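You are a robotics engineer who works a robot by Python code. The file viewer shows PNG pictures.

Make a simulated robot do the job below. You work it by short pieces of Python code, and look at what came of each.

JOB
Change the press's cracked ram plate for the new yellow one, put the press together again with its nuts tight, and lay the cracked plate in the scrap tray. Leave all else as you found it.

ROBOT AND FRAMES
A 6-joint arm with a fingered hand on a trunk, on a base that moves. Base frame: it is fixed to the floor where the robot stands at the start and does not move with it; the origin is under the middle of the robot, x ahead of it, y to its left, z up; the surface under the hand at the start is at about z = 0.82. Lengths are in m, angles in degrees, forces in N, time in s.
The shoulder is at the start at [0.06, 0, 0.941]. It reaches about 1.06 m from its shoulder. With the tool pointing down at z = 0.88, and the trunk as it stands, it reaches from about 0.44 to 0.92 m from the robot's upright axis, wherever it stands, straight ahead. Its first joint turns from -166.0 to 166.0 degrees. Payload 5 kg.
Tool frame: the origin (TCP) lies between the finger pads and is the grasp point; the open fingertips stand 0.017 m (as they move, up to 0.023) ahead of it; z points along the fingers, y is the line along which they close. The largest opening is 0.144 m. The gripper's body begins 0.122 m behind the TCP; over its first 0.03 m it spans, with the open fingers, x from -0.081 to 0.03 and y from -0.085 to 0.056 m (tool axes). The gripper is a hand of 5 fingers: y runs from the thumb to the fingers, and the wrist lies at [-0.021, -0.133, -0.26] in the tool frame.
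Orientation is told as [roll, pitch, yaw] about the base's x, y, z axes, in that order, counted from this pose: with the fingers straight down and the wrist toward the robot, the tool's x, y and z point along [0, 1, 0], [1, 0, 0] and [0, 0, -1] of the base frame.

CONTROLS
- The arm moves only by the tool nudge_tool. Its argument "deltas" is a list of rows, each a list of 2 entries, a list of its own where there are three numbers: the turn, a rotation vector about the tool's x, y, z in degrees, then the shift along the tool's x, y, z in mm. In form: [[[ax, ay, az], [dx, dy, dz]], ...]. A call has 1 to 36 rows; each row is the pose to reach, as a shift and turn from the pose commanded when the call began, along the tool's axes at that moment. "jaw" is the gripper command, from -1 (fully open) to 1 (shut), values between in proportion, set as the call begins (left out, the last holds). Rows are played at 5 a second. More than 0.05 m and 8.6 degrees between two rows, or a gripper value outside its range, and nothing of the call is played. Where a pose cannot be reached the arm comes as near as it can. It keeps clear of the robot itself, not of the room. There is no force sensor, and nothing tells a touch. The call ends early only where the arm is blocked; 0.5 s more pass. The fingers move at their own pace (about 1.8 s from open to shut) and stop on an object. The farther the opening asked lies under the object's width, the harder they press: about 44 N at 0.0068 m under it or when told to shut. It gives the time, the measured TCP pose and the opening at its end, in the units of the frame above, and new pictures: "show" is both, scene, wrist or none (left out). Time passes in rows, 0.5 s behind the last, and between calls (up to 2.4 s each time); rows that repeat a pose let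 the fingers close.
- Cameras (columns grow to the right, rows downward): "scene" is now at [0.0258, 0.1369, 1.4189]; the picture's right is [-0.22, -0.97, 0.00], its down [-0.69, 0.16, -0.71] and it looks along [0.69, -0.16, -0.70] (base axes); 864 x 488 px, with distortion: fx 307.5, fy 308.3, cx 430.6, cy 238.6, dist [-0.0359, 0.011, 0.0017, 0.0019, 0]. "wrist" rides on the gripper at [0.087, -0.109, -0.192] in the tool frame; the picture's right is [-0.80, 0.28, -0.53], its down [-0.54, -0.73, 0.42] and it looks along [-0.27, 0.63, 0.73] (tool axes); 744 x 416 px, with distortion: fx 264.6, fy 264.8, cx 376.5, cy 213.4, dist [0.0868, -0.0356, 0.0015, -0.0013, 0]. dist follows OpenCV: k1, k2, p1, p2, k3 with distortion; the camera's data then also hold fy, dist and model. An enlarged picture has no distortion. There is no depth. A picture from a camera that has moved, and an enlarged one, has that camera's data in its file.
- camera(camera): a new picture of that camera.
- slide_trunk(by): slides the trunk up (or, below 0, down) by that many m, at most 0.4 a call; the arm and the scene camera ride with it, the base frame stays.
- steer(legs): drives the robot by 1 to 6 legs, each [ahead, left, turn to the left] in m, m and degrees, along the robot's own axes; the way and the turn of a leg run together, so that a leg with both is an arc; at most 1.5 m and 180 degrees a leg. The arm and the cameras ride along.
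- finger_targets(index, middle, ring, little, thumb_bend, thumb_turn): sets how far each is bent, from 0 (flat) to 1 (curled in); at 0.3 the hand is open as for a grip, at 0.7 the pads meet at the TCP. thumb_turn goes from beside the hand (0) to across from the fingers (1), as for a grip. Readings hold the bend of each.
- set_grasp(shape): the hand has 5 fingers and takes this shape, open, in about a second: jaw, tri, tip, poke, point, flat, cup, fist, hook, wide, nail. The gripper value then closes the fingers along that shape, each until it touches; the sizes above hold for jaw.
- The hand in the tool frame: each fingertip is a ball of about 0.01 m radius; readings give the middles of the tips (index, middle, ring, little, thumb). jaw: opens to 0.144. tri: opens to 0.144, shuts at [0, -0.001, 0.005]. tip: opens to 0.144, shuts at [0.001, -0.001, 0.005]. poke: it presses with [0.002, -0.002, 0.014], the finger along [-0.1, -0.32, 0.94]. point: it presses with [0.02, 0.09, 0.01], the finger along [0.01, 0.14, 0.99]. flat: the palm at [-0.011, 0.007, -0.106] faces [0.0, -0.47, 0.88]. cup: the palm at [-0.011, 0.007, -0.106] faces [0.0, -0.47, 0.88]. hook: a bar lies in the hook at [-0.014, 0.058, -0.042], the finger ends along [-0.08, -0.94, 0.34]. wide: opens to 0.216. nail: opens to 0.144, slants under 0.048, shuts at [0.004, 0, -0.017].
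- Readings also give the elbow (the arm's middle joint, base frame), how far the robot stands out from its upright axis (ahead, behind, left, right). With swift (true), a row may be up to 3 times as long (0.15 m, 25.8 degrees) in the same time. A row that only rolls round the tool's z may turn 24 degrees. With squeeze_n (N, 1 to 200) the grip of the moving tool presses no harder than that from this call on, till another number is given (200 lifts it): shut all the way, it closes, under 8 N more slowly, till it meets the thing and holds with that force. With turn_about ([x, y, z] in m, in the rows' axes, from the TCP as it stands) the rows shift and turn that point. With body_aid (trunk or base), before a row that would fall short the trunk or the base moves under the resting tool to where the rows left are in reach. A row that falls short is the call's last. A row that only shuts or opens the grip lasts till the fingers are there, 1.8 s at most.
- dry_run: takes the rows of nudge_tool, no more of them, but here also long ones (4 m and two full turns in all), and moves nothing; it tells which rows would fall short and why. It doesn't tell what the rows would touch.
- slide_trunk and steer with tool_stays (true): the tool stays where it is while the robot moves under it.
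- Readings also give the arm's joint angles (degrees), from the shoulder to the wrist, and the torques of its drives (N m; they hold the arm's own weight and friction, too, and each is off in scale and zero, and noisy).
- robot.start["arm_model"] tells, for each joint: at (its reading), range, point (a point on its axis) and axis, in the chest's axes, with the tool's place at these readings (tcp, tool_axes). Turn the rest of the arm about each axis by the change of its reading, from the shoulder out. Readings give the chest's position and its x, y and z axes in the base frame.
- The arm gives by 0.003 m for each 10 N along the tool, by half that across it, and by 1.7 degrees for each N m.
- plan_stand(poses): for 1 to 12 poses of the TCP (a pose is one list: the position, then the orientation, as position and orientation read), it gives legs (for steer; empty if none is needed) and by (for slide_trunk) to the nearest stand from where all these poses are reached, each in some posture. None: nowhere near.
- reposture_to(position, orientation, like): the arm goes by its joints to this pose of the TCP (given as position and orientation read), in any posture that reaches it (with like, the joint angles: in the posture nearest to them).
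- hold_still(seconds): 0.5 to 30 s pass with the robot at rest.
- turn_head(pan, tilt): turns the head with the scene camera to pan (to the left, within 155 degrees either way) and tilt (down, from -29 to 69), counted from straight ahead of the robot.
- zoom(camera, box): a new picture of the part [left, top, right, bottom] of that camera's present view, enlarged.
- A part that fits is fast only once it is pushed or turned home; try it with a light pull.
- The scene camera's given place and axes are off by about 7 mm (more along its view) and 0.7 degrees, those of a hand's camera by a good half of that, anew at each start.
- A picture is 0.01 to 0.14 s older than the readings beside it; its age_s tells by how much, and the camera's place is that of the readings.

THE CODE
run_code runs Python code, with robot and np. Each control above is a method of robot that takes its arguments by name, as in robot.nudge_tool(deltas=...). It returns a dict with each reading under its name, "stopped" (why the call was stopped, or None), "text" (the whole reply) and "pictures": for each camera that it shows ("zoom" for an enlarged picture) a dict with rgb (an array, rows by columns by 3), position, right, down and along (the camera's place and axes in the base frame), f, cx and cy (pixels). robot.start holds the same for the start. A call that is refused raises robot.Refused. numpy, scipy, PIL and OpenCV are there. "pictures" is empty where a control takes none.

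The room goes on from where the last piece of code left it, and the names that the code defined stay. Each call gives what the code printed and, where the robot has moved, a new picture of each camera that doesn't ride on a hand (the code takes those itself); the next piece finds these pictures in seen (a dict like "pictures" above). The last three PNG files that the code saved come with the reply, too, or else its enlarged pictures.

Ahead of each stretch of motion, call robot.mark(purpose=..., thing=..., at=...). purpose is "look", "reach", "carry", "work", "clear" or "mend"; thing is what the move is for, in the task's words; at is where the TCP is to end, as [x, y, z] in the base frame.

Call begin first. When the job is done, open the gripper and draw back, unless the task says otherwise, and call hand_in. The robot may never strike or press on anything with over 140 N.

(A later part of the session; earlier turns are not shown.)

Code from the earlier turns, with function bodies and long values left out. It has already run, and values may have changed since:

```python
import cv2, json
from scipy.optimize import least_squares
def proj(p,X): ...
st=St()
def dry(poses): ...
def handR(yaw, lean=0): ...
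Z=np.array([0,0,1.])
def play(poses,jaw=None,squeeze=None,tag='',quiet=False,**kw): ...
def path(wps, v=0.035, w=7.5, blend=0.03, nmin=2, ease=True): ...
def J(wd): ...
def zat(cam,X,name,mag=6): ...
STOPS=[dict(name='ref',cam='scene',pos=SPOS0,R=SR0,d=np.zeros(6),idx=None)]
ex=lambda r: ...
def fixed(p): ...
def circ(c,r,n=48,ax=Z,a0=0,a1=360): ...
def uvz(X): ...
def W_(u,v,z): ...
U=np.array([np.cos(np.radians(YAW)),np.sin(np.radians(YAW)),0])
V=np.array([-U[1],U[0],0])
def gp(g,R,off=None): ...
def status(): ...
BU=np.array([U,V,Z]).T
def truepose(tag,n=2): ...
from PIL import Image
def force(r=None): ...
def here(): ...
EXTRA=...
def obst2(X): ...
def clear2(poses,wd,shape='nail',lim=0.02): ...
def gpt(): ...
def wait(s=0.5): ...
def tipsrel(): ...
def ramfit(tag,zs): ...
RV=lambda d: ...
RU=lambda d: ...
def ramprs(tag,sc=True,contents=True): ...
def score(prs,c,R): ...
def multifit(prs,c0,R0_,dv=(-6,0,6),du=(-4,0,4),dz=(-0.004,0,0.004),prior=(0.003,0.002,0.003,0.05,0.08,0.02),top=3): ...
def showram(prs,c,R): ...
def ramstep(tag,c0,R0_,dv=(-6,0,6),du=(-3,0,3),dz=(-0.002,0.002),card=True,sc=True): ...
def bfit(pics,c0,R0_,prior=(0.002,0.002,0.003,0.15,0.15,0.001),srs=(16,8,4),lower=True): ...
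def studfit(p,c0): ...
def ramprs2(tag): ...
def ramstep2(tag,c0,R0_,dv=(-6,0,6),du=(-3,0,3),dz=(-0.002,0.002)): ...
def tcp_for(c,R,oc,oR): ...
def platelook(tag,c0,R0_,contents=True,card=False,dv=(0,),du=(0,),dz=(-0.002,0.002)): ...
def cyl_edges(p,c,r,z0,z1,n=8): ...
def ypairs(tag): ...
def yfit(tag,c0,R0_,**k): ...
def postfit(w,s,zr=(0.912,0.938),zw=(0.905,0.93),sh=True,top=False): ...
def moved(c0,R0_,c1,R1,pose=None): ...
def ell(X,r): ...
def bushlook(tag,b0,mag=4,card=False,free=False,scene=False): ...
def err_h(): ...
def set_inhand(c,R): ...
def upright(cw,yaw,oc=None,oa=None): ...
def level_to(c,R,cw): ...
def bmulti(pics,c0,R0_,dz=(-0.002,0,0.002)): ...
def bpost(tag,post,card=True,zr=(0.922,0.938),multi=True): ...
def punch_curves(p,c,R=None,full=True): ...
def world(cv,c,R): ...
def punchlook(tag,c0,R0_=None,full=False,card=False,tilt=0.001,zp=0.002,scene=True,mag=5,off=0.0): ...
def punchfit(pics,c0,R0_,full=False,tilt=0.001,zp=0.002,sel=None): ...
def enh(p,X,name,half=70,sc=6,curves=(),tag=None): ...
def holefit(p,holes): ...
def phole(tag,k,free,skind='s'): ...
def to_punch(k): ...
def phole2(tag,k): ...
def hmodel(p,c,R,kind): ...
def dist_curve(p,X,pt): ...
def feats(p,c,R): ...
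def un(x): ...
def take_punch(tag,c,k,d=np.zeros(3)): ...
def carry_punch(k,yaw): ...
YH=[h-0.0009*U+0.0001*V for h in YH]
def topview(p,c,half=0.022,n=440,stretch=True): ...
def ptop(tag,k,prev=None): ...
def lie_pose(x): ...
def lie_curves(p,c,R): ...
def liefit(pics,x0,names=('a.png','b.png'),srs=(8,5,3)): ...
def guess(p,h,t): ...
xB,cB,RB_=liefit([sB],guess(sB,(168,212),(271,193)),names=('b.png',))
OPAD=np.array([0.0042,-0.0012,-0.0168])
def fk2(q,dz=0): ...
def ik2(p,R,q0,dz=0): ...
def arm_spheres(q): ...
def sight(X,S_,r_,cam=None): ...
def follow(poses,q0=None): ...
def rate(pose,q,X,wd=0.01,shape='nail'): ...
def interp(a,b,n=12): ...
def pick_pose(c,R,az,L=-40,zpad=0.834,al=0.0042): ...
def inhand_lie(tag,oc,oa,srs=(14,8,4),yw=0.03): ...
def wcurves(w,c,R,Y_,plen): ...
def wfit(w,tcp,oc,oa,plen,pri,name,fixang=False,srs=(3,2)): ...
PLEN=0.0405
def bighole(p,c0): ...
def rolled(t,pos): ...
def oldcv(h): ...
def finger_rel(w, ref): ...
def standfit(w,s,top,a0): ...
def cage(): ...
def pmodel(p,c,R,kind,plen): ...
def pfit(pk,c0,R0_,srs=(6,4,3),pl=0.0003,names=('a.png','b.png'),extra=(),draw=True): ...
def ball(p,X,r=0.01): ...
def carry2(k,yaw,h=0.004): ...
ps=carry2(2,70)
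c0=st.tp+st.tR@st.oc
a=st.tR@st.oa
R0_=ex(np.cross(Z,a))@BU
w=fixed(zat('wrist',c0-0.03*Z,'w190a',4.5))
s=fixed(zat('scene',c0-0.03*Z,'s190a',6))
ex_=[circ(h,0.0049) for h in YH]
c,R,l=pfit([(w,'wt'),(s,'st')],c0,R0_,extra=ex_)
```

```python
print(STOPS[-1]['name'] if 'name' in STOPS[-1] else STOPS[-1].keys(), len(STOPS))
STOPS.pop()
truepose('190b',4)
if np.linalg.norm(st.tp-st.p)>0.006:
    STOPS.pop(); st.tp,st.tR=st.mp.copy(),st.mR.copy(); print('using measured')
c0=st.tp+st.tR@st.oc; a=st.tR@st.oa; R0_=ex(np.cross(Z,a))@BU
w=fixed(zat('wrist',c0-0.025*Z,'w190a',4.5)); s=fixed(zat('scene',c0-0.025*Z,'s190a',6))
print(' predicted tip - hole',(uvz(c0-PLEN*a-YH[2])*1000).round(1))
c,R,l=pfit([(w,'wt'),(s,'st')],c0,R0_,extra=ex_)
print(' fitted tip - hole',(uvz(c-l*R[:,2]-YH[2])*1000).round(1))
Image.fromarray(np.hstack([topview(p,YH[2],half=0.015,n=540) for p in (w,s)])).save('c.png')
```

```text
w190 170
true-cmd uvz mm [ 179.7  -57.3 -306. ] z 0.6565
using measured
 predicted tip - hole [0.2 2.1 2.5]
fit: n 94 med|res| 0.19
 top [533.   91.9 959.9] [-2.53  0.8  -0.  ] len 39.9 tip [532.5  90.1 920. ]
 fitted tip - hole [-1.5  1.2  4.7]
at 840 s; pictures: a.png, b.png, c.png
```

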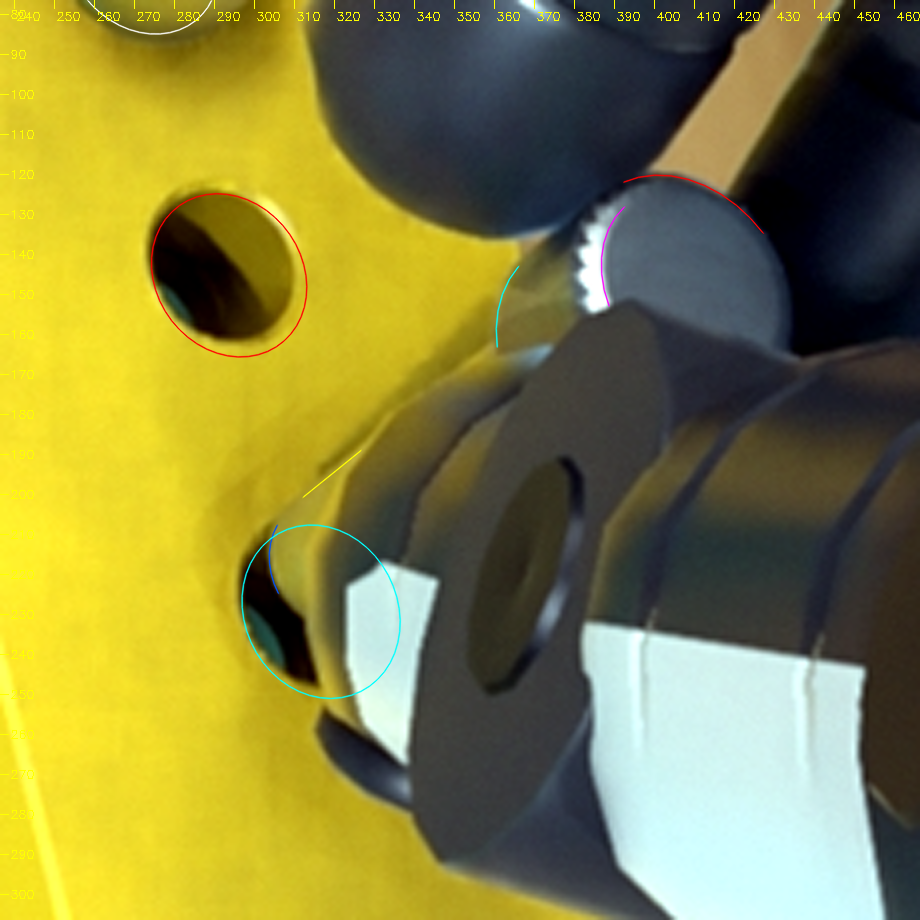

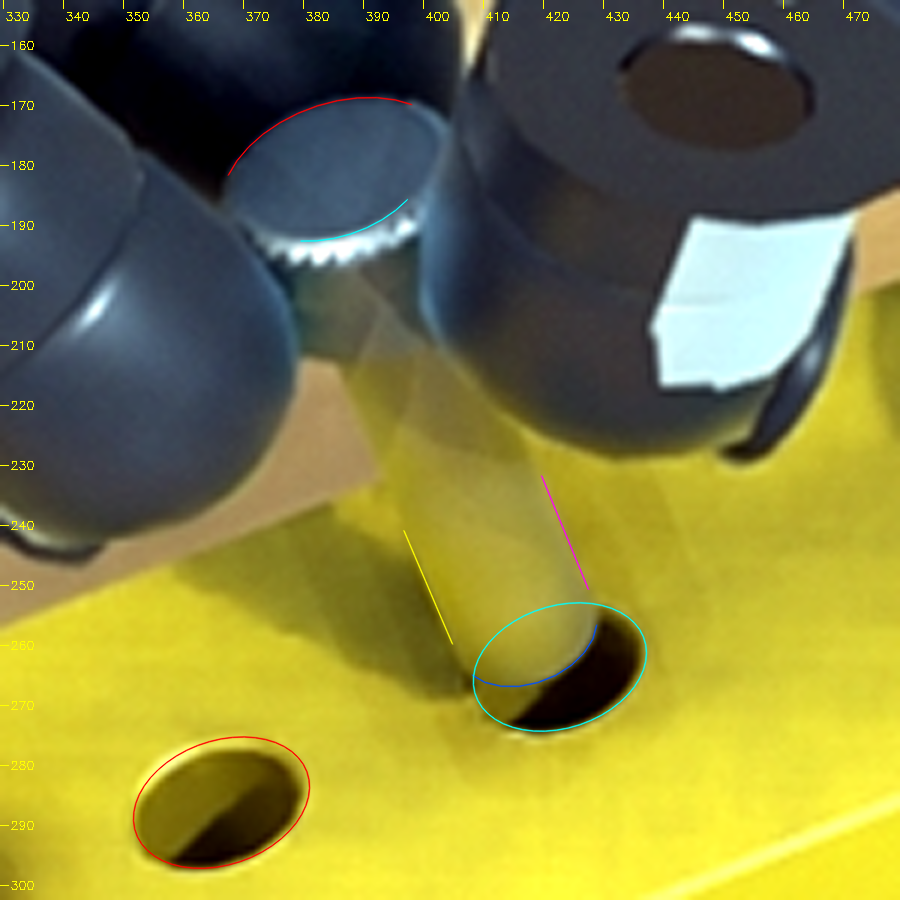

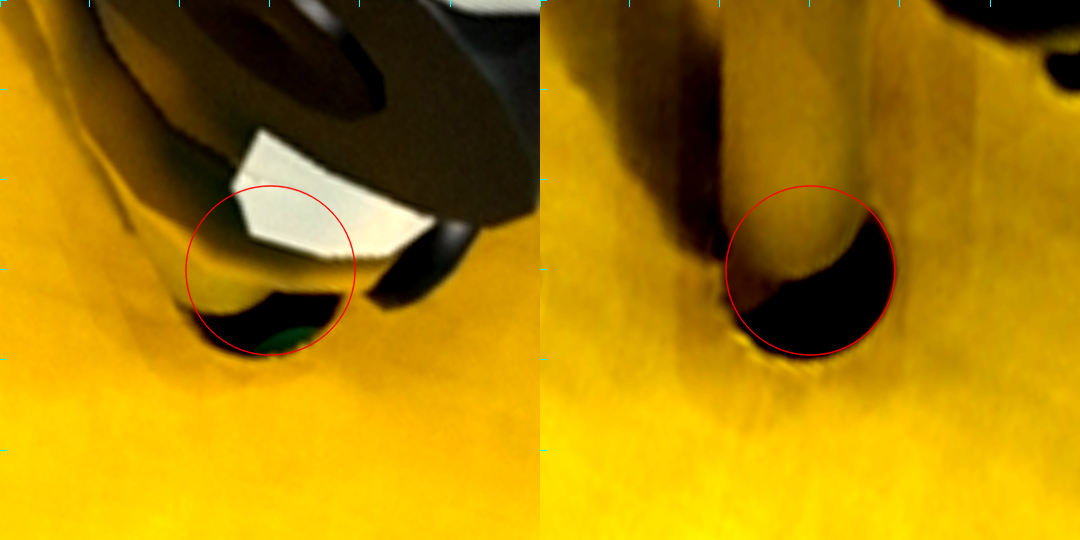

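```python
dh=holefit(s,[YH[1]]); print('hole shift scene',(uvz(dh)*1000).round(2)); dhw=holefit(w,[YH[1]]); print('hole shift wrist',(uvz(dhw)*1000).round(2))
set_inhand(c,R); print(st.oc,st.oa)
tip=c-l*R[:,2]
Q=ex(np.cross(R[:,2],Z)*0.8)
goal=YH[2]-0.0002*U+0.0003*V+0.0016*Z
pn=(goal+Q@(st.p-tip),Q@st.R)
print('move',(uvz(pn[0]-st.p)*1000).round(1))
r=play(path([pn],v=0.003,w=2)); print(status(),cage(),force())
def look3(tag,k):
    st.tp,st.tR=st.mp.copy(),st.mR.copy()
    c0=st.tp+st.tR@st.oc; a=st.tR@st.oa; R0_=ex(np.cross(Z,a))@BU
    w=fixed(zat('wrist',c0-0.025*Z,'w'+tag+'a',4.5)); s=fixed(zat('scene',c0-0.025*Z,'s'+tag+'a',6))
    print(' predicted tip - hole',(uvz(c0-0.04*a-YH[k])*1000).round(1))
    c,R,l=pfit([(w,'wt'),(s,'st')],c0,R0_,extra=ex_)
    print(' fitted tip - hole',(uvz(c-l*R[:,2]-YH[k])*1000).round(1))
    Image.fromarray(np.hstack([topview(p,YH[k],half=0.015,n=540) for p in (w,s)])).save('c.png')
    return c,R,l,w,s
c,R,l,w,s=look3('191',2)
```

```text
fit: n 50 med|res| 0.58
hole shift scene [-0.71  0.27  0.  ]
fit: n 50 med|res| 0.99
hole shift wrist [-0.58  0.35  0.  ]
[0.001  0.0027 0.0013] [ 0.0557  0.0853 -0.9948]
move [ 0.9 -2.4 -3.2]
t 841.6 pos [0.4839, 0.238, 0.958] ori [3.0, -4.6, 69.5] w 0.0046 | err mm [-1.8  0.9 -1.3] deg [-0.12 -0.04 -0.4 ] stopped: None
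t 842 err [-1.8  0.9 -1.3] w 0.0046 tips [[12.2, 11.4, 5.4], [0.7, -12.8, 3.8]] (array([0.0002, 0.0023, 0.0051]), np.float64(0.015121788946978675), array([ 0.0375, -0.0837,  0.9958])) F uvz [ 0.5  1.  -2.8] M [ 0.08 -0.17 -0.1 ]
 predicted tip - hole [-0.8 -0.2  1.7]
fit: n 94 med|res| 0.3
 top [533.4  88.1 957.6] [ 2.22 -1.36 -0.  ] len 44.2 tip [534.4  89.8 913.4]
 fitted tip - hole [ 0.4  0.9 -1.9]
at 842 s; pictures: scene, a.png, b.png, c.png
```

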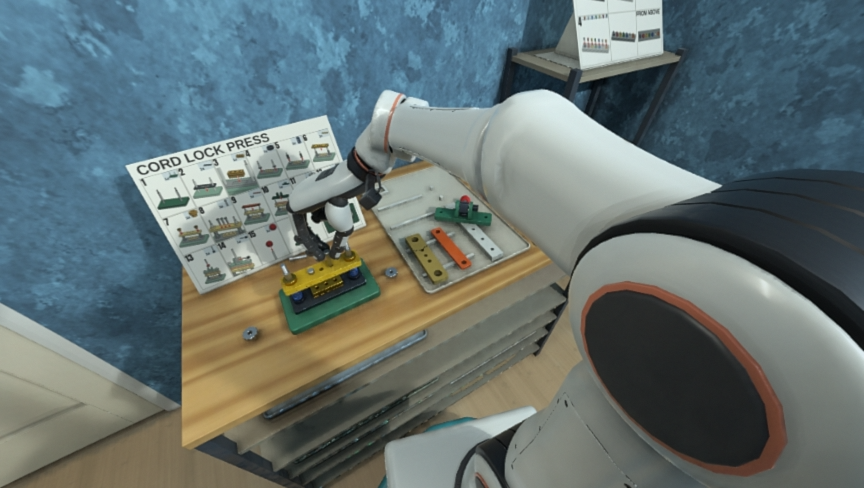

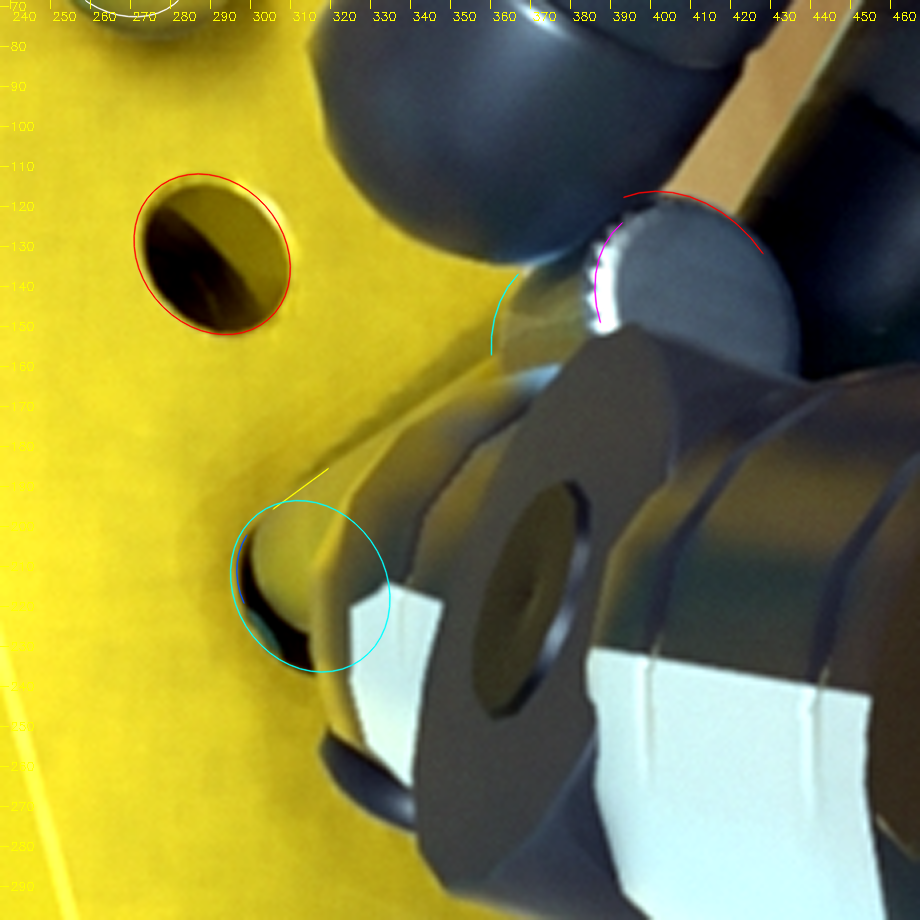

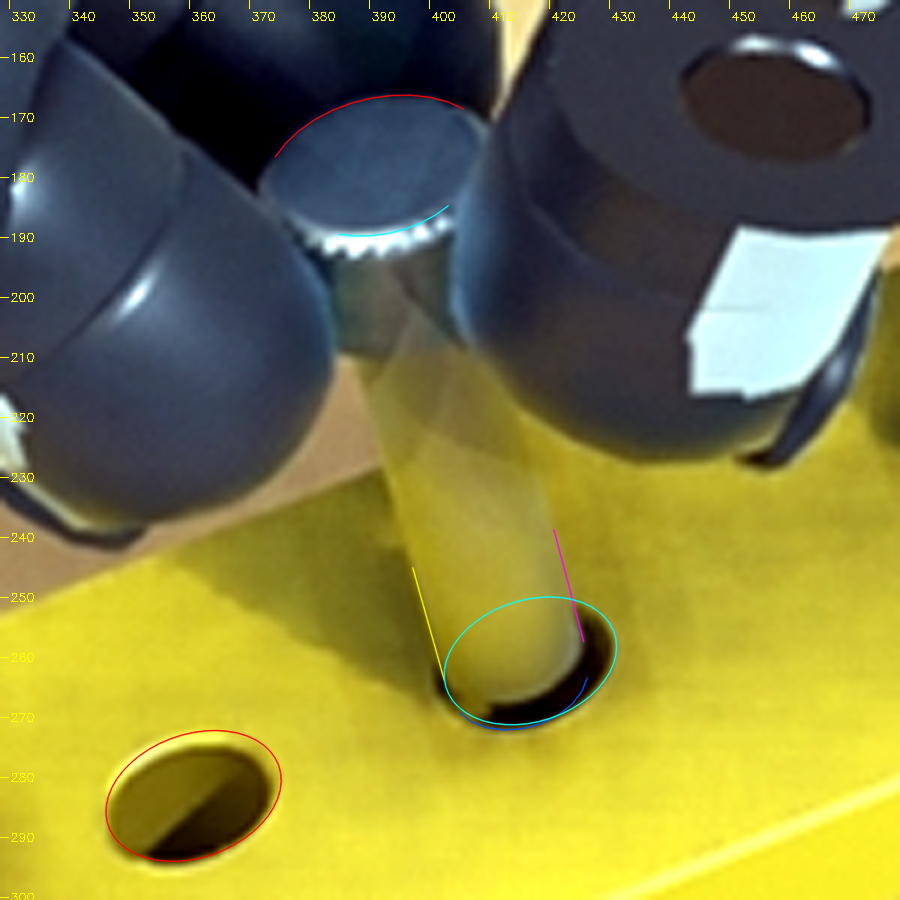

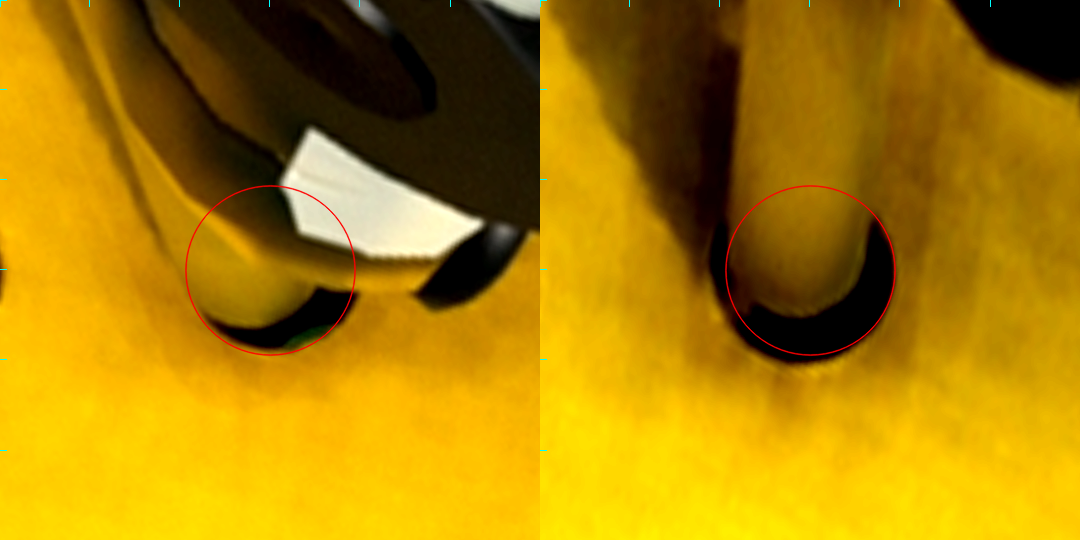

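```python
def rect(p,c,half=0.008,n=640):
    a=np.linspace(half,-half,n); A,B_=np.meshgrid(a,a,indexing='ij')
    X=c+A[...,None]*U+B_[...,None]*V; uv=proj(p,X.reshape(-1,3)).reshape(n,n,2).astype(np.float32)
    return cv2.remap(p['rgb'],uv[...,0],uv[...,1],cv2.INTER_CUBIC)
def crescent(p,c,thr=None,half=0.008,n=640,tip0=(0.001,0.0),rt=0.0039,rh=0.0049):
    im=rect(p,c,half,n); g=im[...,0].astype(float); k=n/(2*half)
    lo=np.percentile(g[n//4:,:],1); hi=np.median(g[int(n*0.88):,:]); thr=thr or lo+0.42*(hi*0.8-lo)
    m=(g<thr).astype(np.uint8); nl,lab,stt,cen=cv2.connectedComponentsWithStats(m)
    best=max(range(1,nl),key=lambda i:stt[i,4]*(cen[i][1]>n*0.45))
    cs=cv2.findContours((lab==best).astype(np.uint8),cv2.RETR_EXTERNAL,cv2.CHAIN_APPROX_NONE)[0][0][:,0,:]
    Q=np.c_[half-cs[:,1]/k,half-cs[:,0]/k]
    def f(x): return np.minimum(np.abs(np.linalg.norm(Q-x[:2],axis=1)-x[4]),np.abs(np.linalg.norm(Q-x[2:4],axis=1)-x[5]))*1000
    x=least_squares(lambda x:np.r_[f(x),(x[4]-rh)*2e4,(x[5]-rt)*2e4],[0,0,tip0[0],tip0[1],rh,rt],loss='cauchy',f_scale=0.12,x_scale=1e-3).x
    im=np.ascontiguousarray(im); im[cs[:,1],cs[:,0]]=(255,255,255)
    for cc,rr,col in((x[:2],x[4],(255,0,0)),(x[2:4],x[5],(0,255,255))): cv2.circle(im,(int((half-cc[1])*k*16),int((half-cc[0])*k*16)),int(rr*k*16),col,1,cv2.LINE_AA,4)
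    ray=uvz(c-p['position']); ray=ray[:2]/-ray[2]
    print(p['cam'],'hole',(x[:2]*1000).round(2),'r %.2f'%(x[4]*1000),'tip-hole',((x[2:4]-x[:2])*1000).round(2),'r %.2f'%(x[5]*1000),'ray',ray.round(2))
    return x[2:4]-x[:2],ray,im
def tipoff(w,s,k,t0w=(0.001,0.001),t0s=(0.0015,0)):
    dw,rw,iw=crescent(w,YH[k],tip0=t0w); ds,rs,is_=crescent(s,YH[k],tip0=t0s)
    A=np.array([[1,0,rw[0]],[0,1,rw[1]],[1,0,rs[0]],[0,1,rs[1]]]); x=np.linalg.lstsq(A,np.r_[dw,ds],rcond=None)[0]
    print('tip - hole',(x*1000).round(2),'res',((A@x-np.r_[dw,ds])*1000).round(2))
    Image.fromarray(np.hstack([iw,is_])).save('c.png'); return x
x=tipoff(w,s,2)
```

```text
wrist hole [ 0.6  -0.24] r 4.90 tip-hole [0.97 1.67] r 4.81 ray [0.6  0.27]
scene hole [-0.18  0.36] r 4.73 tip-hole [1.5  0.45] r 4.13 ray [ 0.95 -0.06]
tip - hole [-0.74  0.8   2.55] res [-0.18 -0.19  0.18  0.19]
at 842 s; pictures: c.png
```

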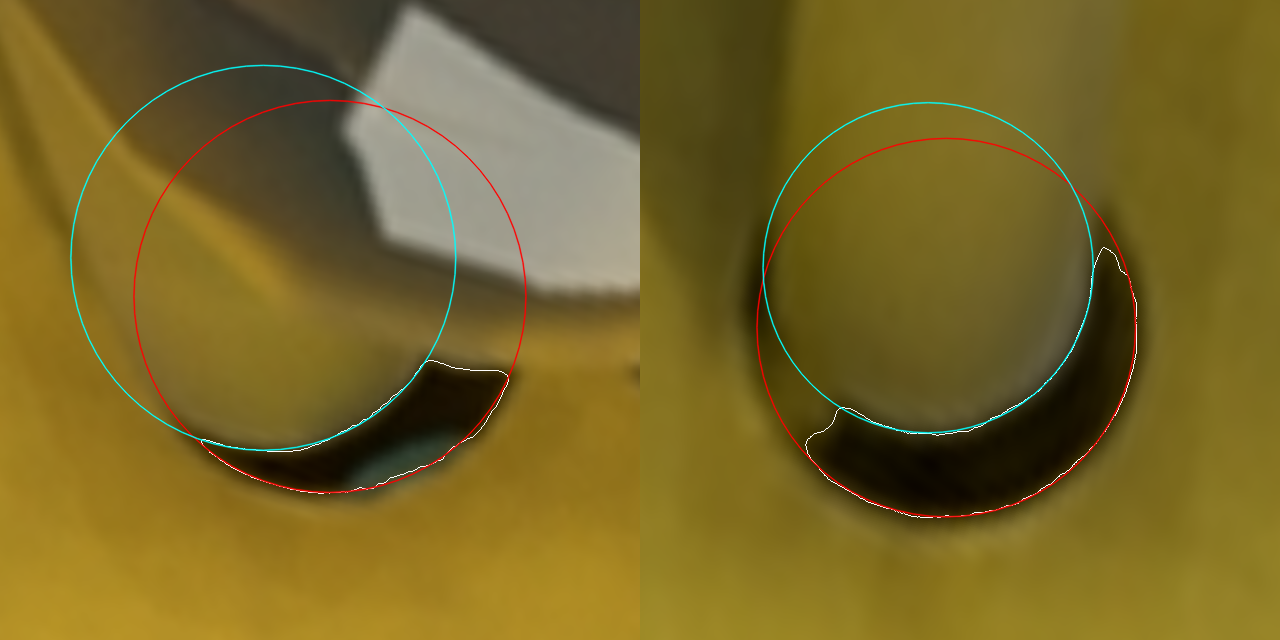

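```python
p0=st.p.copy(); d=0.0009*U-0.0005*V
r=play([(p0+d-0.0008*Z,st.R),(p0+d-0.0018*Z,st.R),(p0+d-0.0029*Z,st.R),(p0+d-0.0038*Z,st.R)]); print(status(),cage(),force())
def look4(tag,k):
    st.tp,st.tR=st.mp.copy(),st.mR.copy()
    c0=st.tp+st.tR@st.oc; a=st.tR@st.oa; R0_=ex(np.cross(Z,a))@BU
    w=fixed(zat('wrist',c0-0.025*Z,'w'+tag+'a',4.5)); s=fixed(zat('scene',c0-0.025*Z,'s'+tag+'a',6))
    print(' predicted tip - hole',(uvz(c0-0.04*a-YH[k])*1000).round(1))
    enh(w,c0-0.024*a,'a.png',half=115,sc=4,curves=pmodel(w,c0,R0_,'wt',0.04)[:3]); enh(s,c0-0.024*a,'b.png',half=75,sc=6,curves=pmodel(s,c0,R0_,'st',0.04)[:2])
    Image.fromarray(np.hstack([rect(p,YH[k],0.010,600) for p in (w,s)])).save('c.png')
    return w,s
w,s=look4('192',2)
```

```text
t 843.0 pos [0.4836, 0.2378, 0.9549] ori [3.0, -4.6, 69.5] w 0.0046 | err mm [-3.1  0.9 -0.6] deg [-0.12 -0.04 -0.4 ] stopped: None
t 843 err [-3.1  0.9 -0.6] w 0.0046 tips [[12.2, 11.4, 5.4], [0.7, -12.8, 3.8]] (array([0.0002, 0.0023, 0.0051]), np.float64(0.015121788946978675), array([ 0.0375, -0.0837,  0.9958])) F uvz [ 0.2  0.5 -1.9] M [0.12 0.02 0.06]
 predicted tip - hole [-1.2 -0.3 -1.4]
at 843 s; pictures: scene, a.png, b.png, c.png
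```

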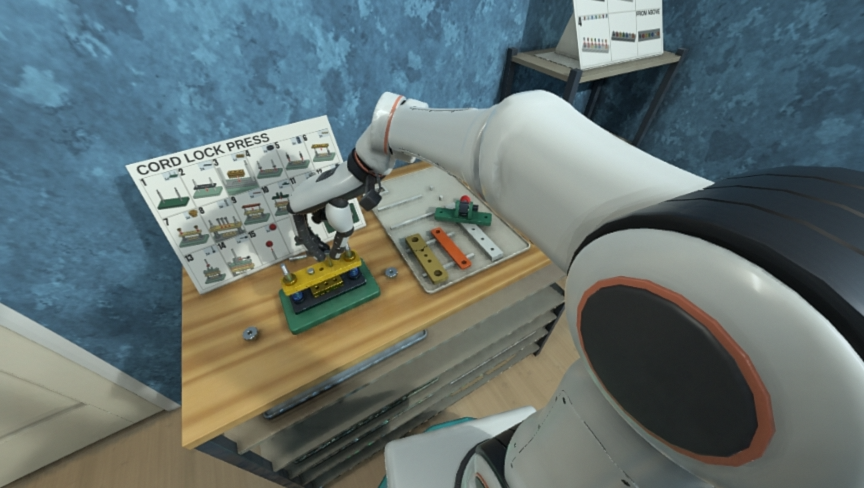

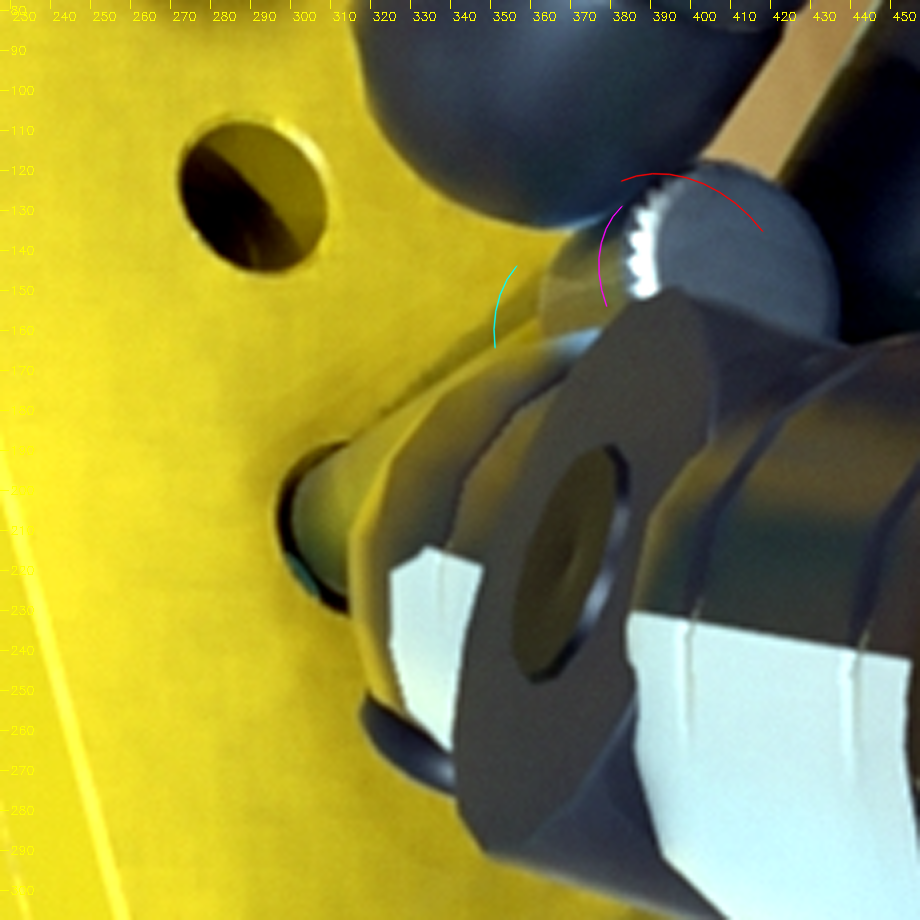

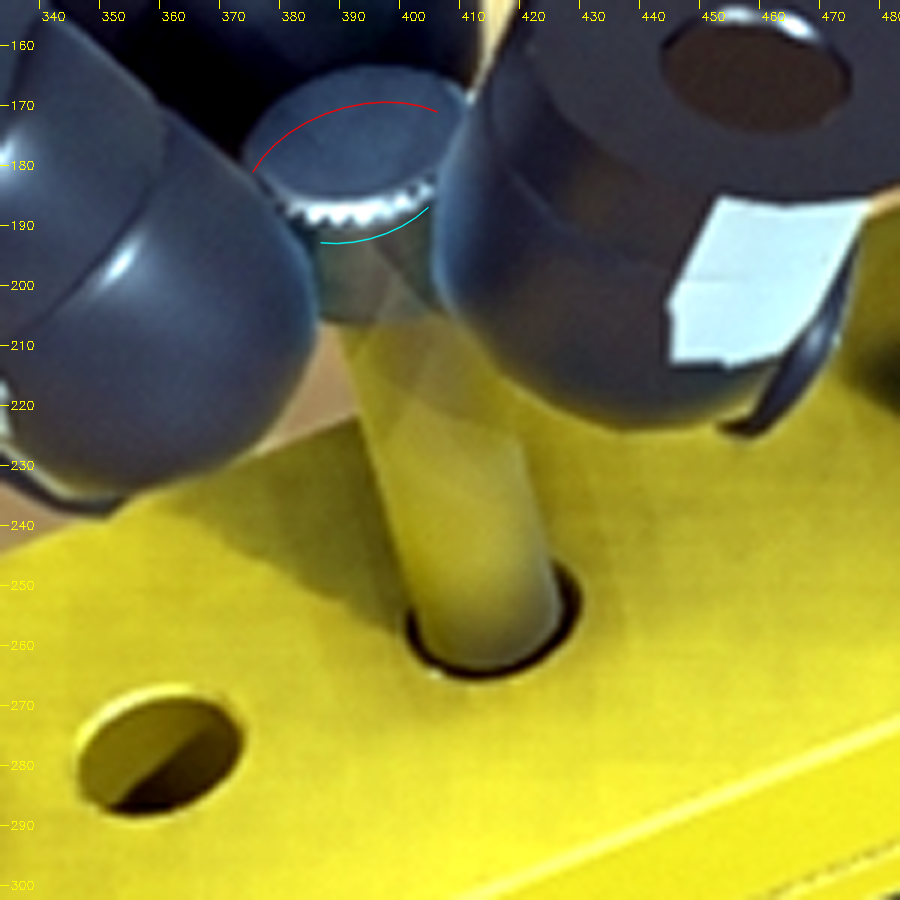

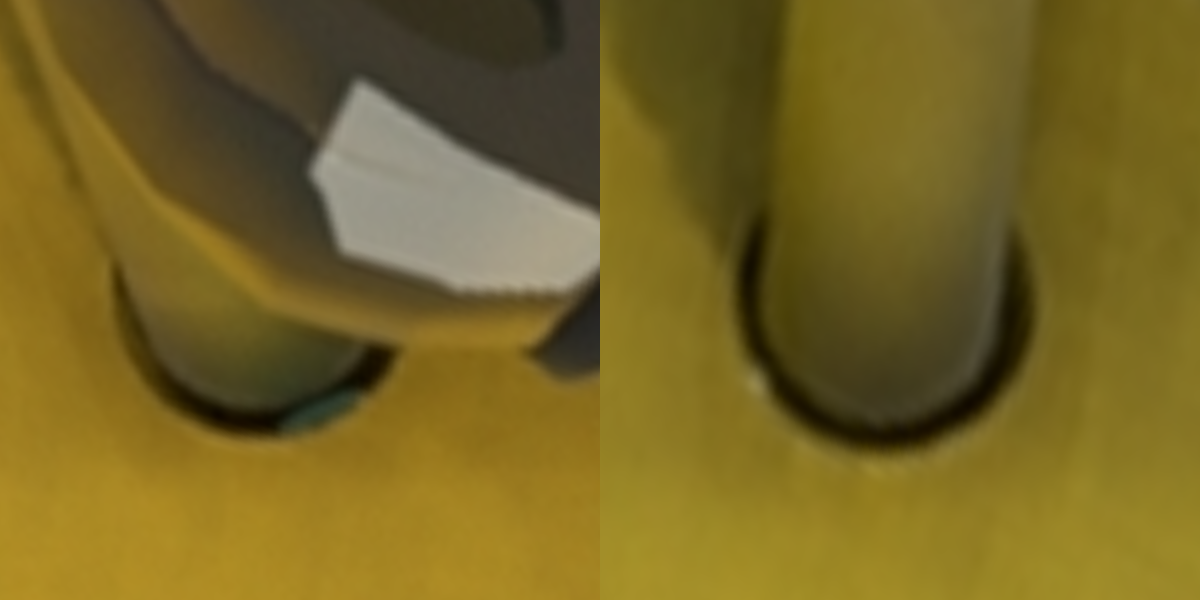

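```python
p0=st.p.copy()
r=play([(p0-z*Z,st.R) for z in (0.001,0.0025,0.004,0.0055)]); print(status(),cage(),force())
w,s=look4('193',2)
```

```text
t 844.2 pos [0.4863, 0.2367, 0.9488] ori [3.2, -4.7, 69.5] w 0.0046 | err mm [-0.4 -0.2 -1.2] deg [ 0.04  0.12 -0.39] stopped: None
t 844 err [-0.4 -0.2 -1.2] w 0.0046 tips [[12.2, 11.4, 5.4], [0.7, -12.8, 3.8]] (array([0.0002, 0.0023, 0.0051]), np.float64(0.015121788946978675), array([ 0.0375, -0.0837,  0.9958])) F uvz [ 0.8  0.6 -2.5] M [0.17 0.04 0.06]
 predicted tip - hole [ 1.  -2.  -7.5]
at 844 s; pictures: scene, a.png, b.png, c.png
```

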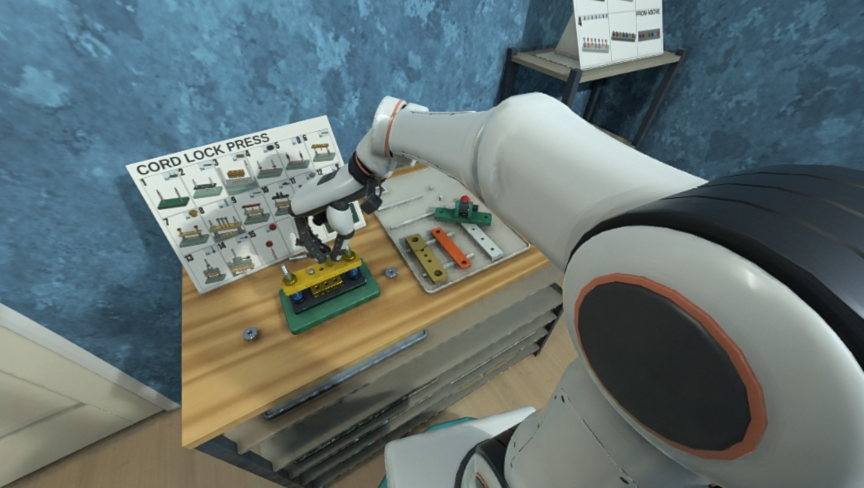

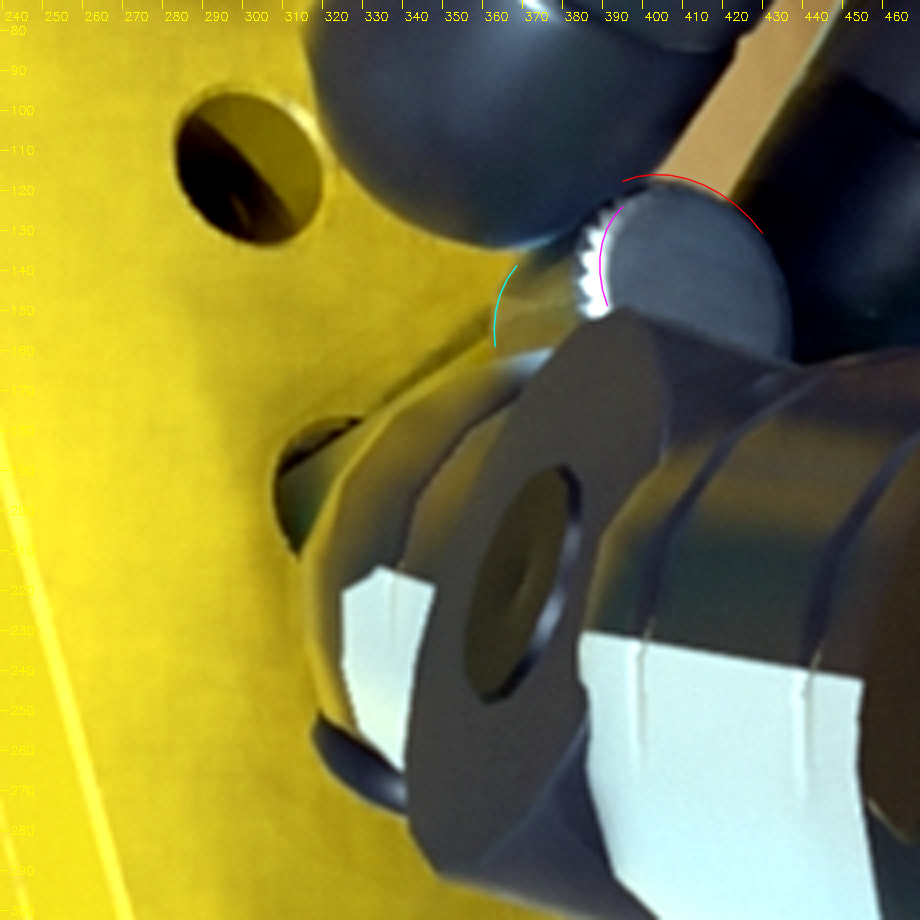

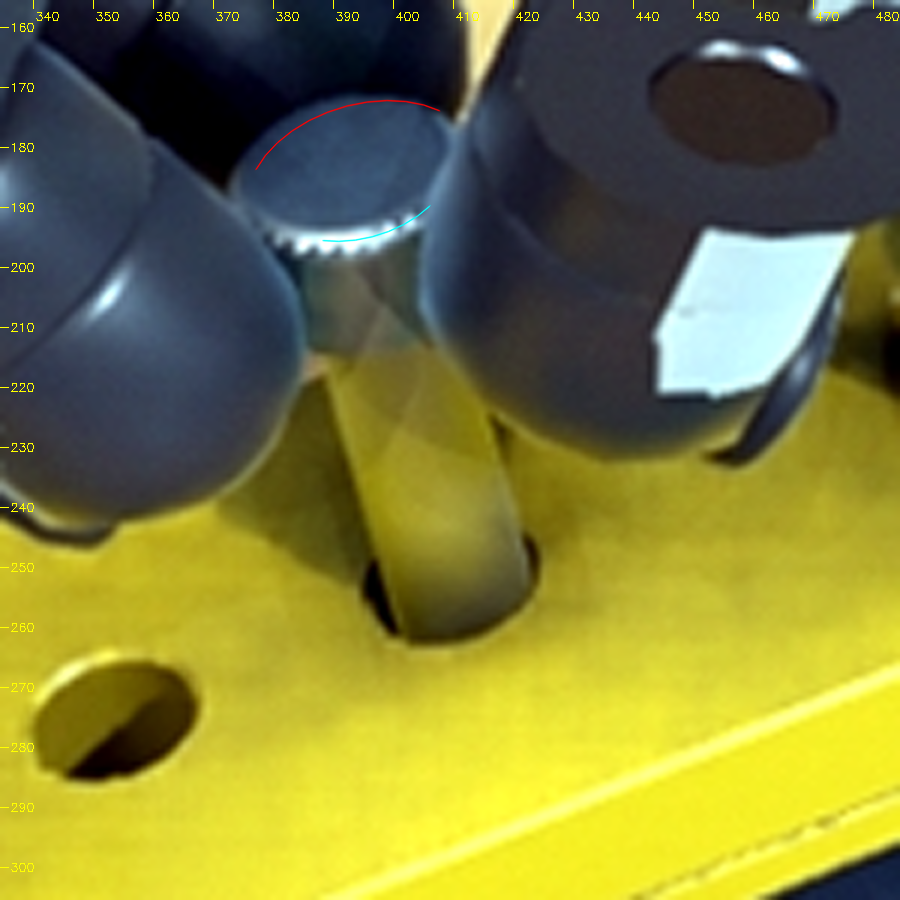

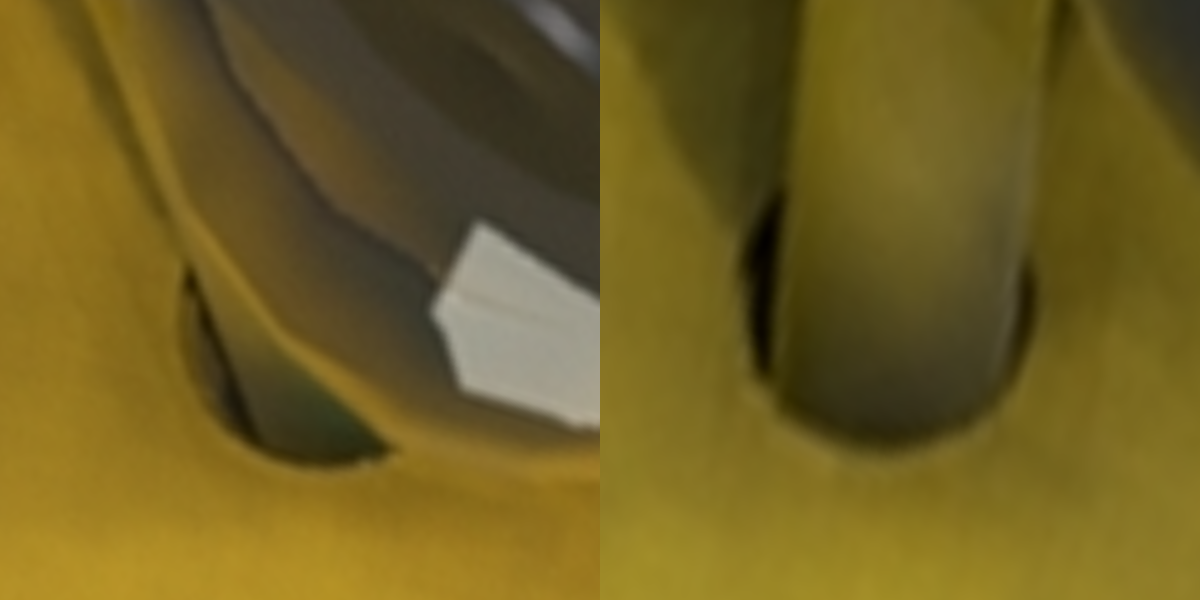

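```python
p0=st.p.copy()
r=play([(p0+0.0004*V-z*Z,st.R) for z in (0.002,0.0045,0.007)]); print(status(),cage(),force())
robot.mark(purpose='clear',thing='punch',at=[float(x) for x in st.p+0.05*Z])
r=play([here()]*2,jaw=J(0.021)); print(status())
w,s=look4('194',2)
```

```text
t 845.2 pos [0.4854, 0.2393, 0.9427] ori [3.2, -4.6, 69.5] w 0.0028 | err mm [-1.2  2.  -0.3] deg [-0.05  0.15 -0.39] stopped: None
t 845 err [-1.2  2.  -0.3] w 0.0028 tips [[12.2, 11.2, 5.5], [-0.3, -12.8, 3.9]] (array([0.0001, 0.0022, 0.0051]), np.float64(0.015080203527778757), array([ 0.0327, -0.0834,  0.996 ])) F uvz [-0.9 -0.2 -1.5] M [ 0.18 -0.09  0.09]
t 846.1 pos [0.4854, 0.2394, 0.9428] ori [3.1, -4.6, 69.5] w 0.0202 | err mm [-1.2  2.1 -0.2] deg [-0.09  0.06 -0.4 ] stopped: None
t 846 err [-1.2  2.1 -0.2] w 0.0202 tips [[11.9, 20.1, 6.0], [-0.1, -20.4, 3.4]]
 predicted tip - hole [  1.    0.7 -13.5]
at 846 s; pictures: scene, a.png, b.png, c.png
```

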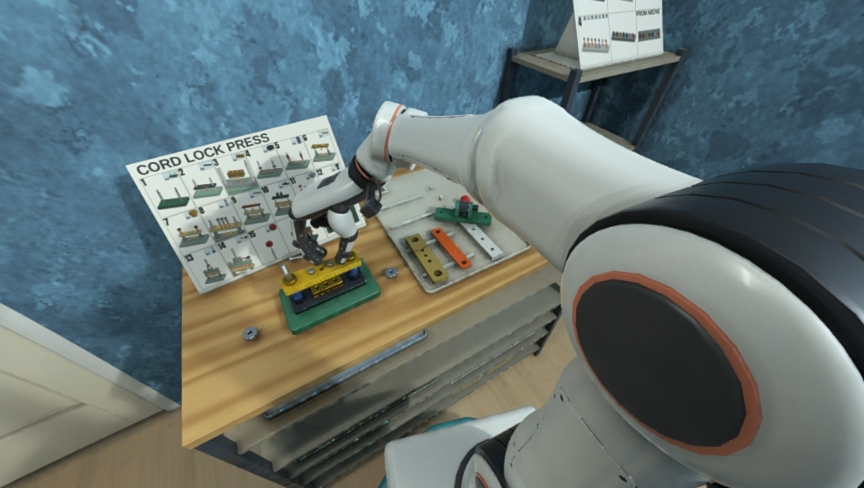

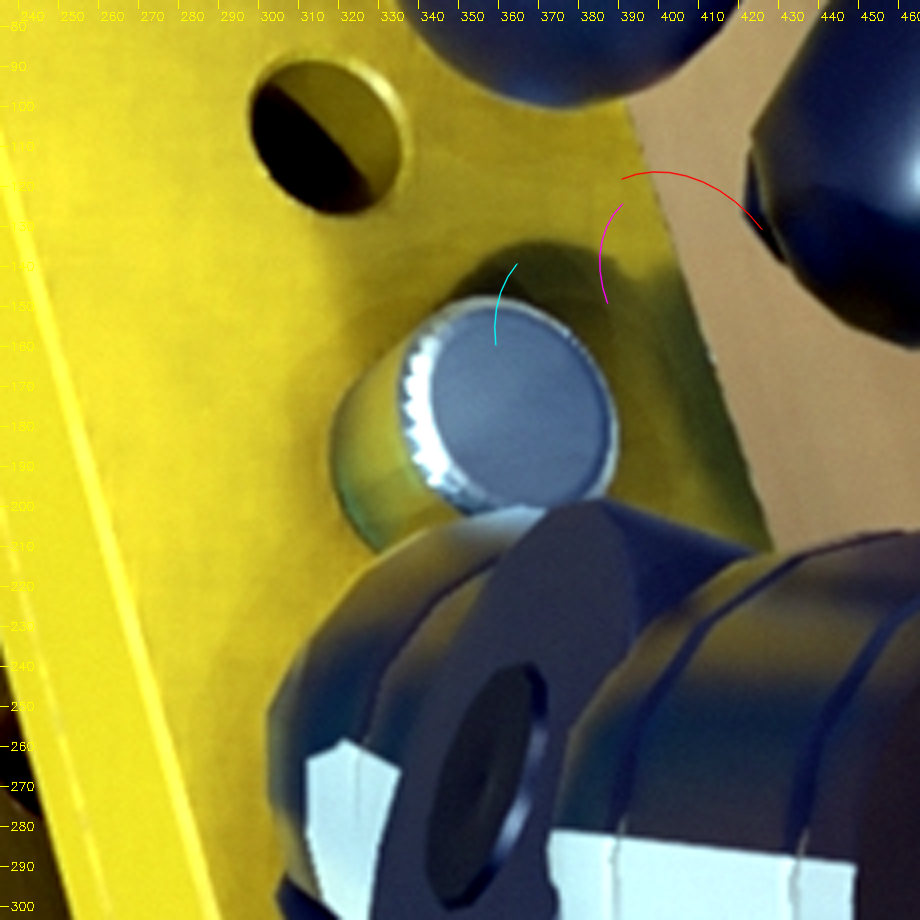

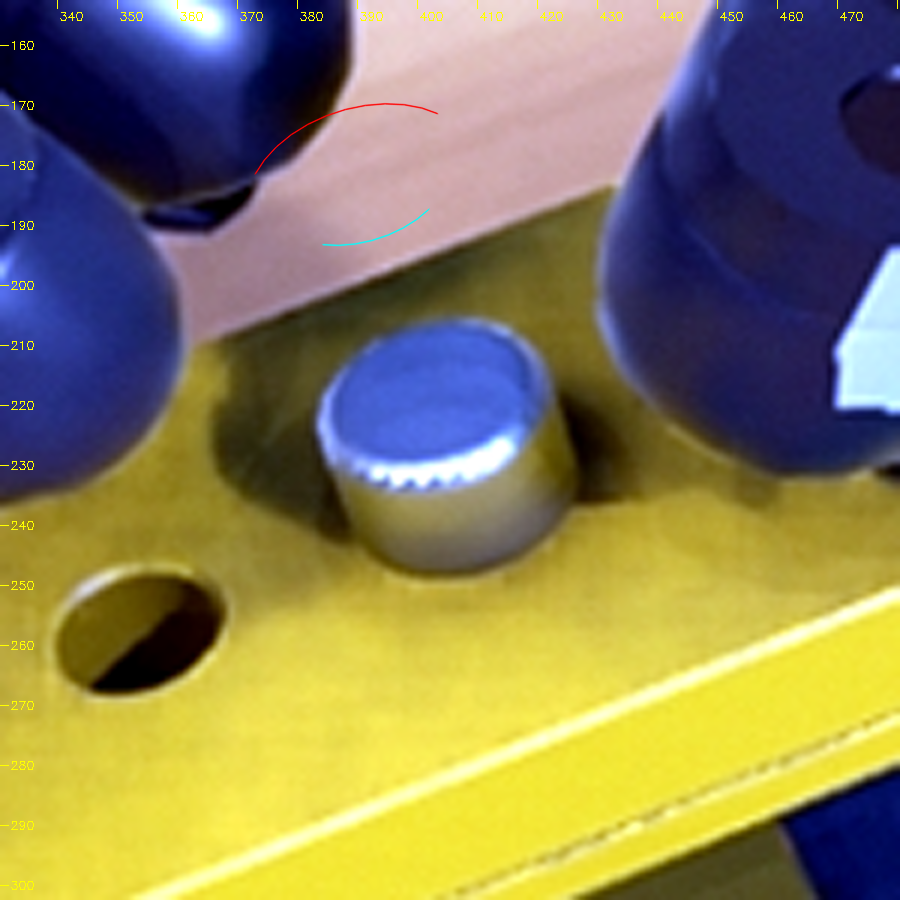

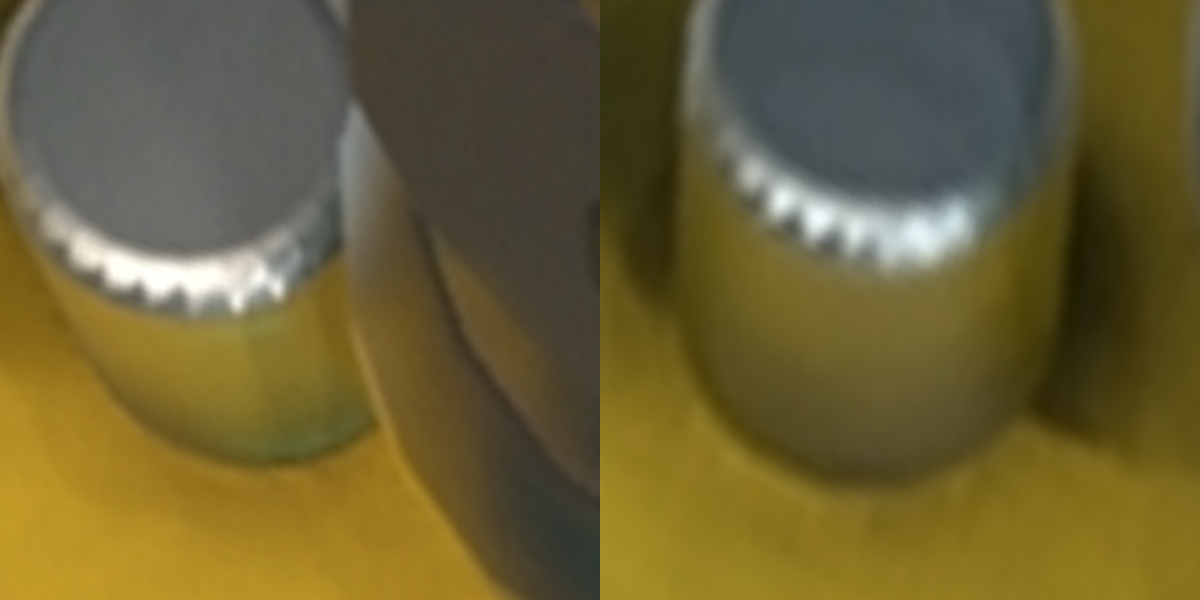

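```python
cB,RB_=lie_pose(xB); mB=cB-0.5*PLEN*RB_[:,2]; azB=np.degrees(xB[2])+17
print('mid',uvz(mB),azB)
def leanR(yaw,L,M=0): return handR(yaw,L)@ex(np.radians([M,0,0]))
res=[]
for yaw in (azB+180,azB):
    for L in ((10,15,20,25,30,35,40,50) if yaw>0 else (10,0,-10,-20,-30)):
        Rh=handR(yaw,L); g=mB.copy(); g[2]=0.8325; pose=gp(g,Rh,OPAD)
        seq=interp(here(),(pose[0]+0.12*Z,pose[1]),16)+interp((pose[0]+0.12*Z,pose[1]),pose,5)
        out=follow(seq); q,e=out[-1]
        print(round(yaw),L,'err',np.round(e,4),rate(pose,q,mB,0.05))
```

```text
mid [0.6847 0.1484 0.8256] -80.2603679751582
100 10 err 0.0 ('q', [-21.0, 30.0, 87.0, 26.0, 64.0, -123.0], 'arm', {}, 'sight arm 66 hand 25', {'table': (4, 0), 'card': (-13, 0), 'studR': (17, 0)})
100 15 err 0.0 ('q', [-21.0, 27.0, 92.0, 31.0, 58.0, -127.0], 'arm', {}, 'sight arm 65 hand 24', {'table': (4, 0), 'card': (-14, 0), 'studR': (2, 0)})
100 20 err 0.0 ('q', [-21.0, 24.0, 96.0, 37.0, 51.0, -131.0], 'arm', {}, 'sight arm 64 hand 23', {'table': (4, 0), 'card': (-10, 0), 'studR': (-9, 0), 'postR': (11, 0)})
100 25 err 0.0 ('q', [-22.0, 22.0, 101.0, 43.0, 45.0, -137.0], 'arm', {}, 'sight arm 64 hand 21', {'table': (4, 0), 'card': (-6, 0), 'studR': (-9, 0), 'postR': (3, 0), 'bushR': (17, 0)})
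100 30 err 0.0 ('q', [-22.0, 20.0, 105.0, 52.0, 40.0, -145.0], 'arm', {'studR': 35, 'postR': 49}, 'sight arm 61 hand 13', {'stack': (10, 0), 'table': (4, 0), 'card': (-5, 0), 'studR': (-12, 0), 'postR': (0, 0), 'punch': (14, 0), 'bushR': (10, 0)})
100 35 err 0.0 ('q', [-23.0, 18.0, 109.0, 62.0, 36.0, -155.0], 'arm', {'stack': 46, 'studR': 19, 'postR': 35, 'punch': 46, 'bushR': 46}, 'sight arm 49 hand 4', {'stack': (0, 0), 'table': (4, 0), 'card': (-5, 0), 'studR': (-12, 0), 'postR': (-3, 0), 'punch': (10, 0), 'bushR': (6, 0)})
100 40 err 0.0 ('q', [-23.0, 17.0, 113.0, 74.0, 32.0, -168.0], 'arm', {'stack': 34, 'studR': 4, 'postR': 21, 'punch': 32, 'bushR': 33}, 'sight arm 38 hand -7', {'stack': (-3, 0), 'table': (4, 0), 'card': (-5, 0), 'studR': (-11, 0), 'postR': (-5, 0), 'punch': (6, 0), 'bushR': (2, 0)})
100 50 err 0.0 ('q', [-24.0, 15.0, 120.0, 103.0, 32.0, -201.0], 'arm', {'stack': 12, 'studL': 48, 'studR': -21, 'postR': -4, 'punch': 5, 'bushR': 8}, 'sight arm 23 hand -5', {'stack': (-12, 0), 'table': (4, 0), 'card': (-5, 0), 'studR': (-27, 0), 'postR': (-12, 0), 'punch': (-10, 0), 'bushR': (-1, 0)})
-80 10 err 0.0 ('q', [-41.0, 55.0, 45.0, -156.0, 224.0, -13.0], 'arm', {'card': 40}, 'sight arm -49 hand -2', {'table': (4, 0), 'card': (-23, 0)})
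-80 0 err 0.0 ('q', [-43.0, 47.0, 60.0, -70.0, 117.0, 87.0], 'arm', {}, 'sight arm -48 hand -7', {'table': (4, 0), 'card': (-9, 0)})
-80 -10 err 0.0 ('q', [-45.0, 40.0, 72.0, -67.0, 103.0, 105.0], 'arm', {}, 'sight arm -47 hand -7', {'table': (3, 0), 'card': (-4, 0)})
-80 -20 err 0.0 ('q', [-47.0, 36.0, 81.0, -69.0, 93.0, 121.0], 'arm', {}, 'sight arm -50 hand -8', {'stack': (8, 0), 'base': (11, 0), 'table': (3, 0), 'card': (-3, 0), 'bushL': (15, 0)})
-80 -30 err 0.0 ('q', [-49.0, 33.0, 89.0, -74.0, 86.0, 137.0], 'arm', {'studL': 47}, 'sight arm -58 hand -10', {'stack': (-8, 0), 'base': (0, 0), 'table': (3, 0), 'card': (-2, 0), 'postL': (10, 0), 'bushL': (2, 0)})
at 846 s; pictures: none, as the robot has not moved
```

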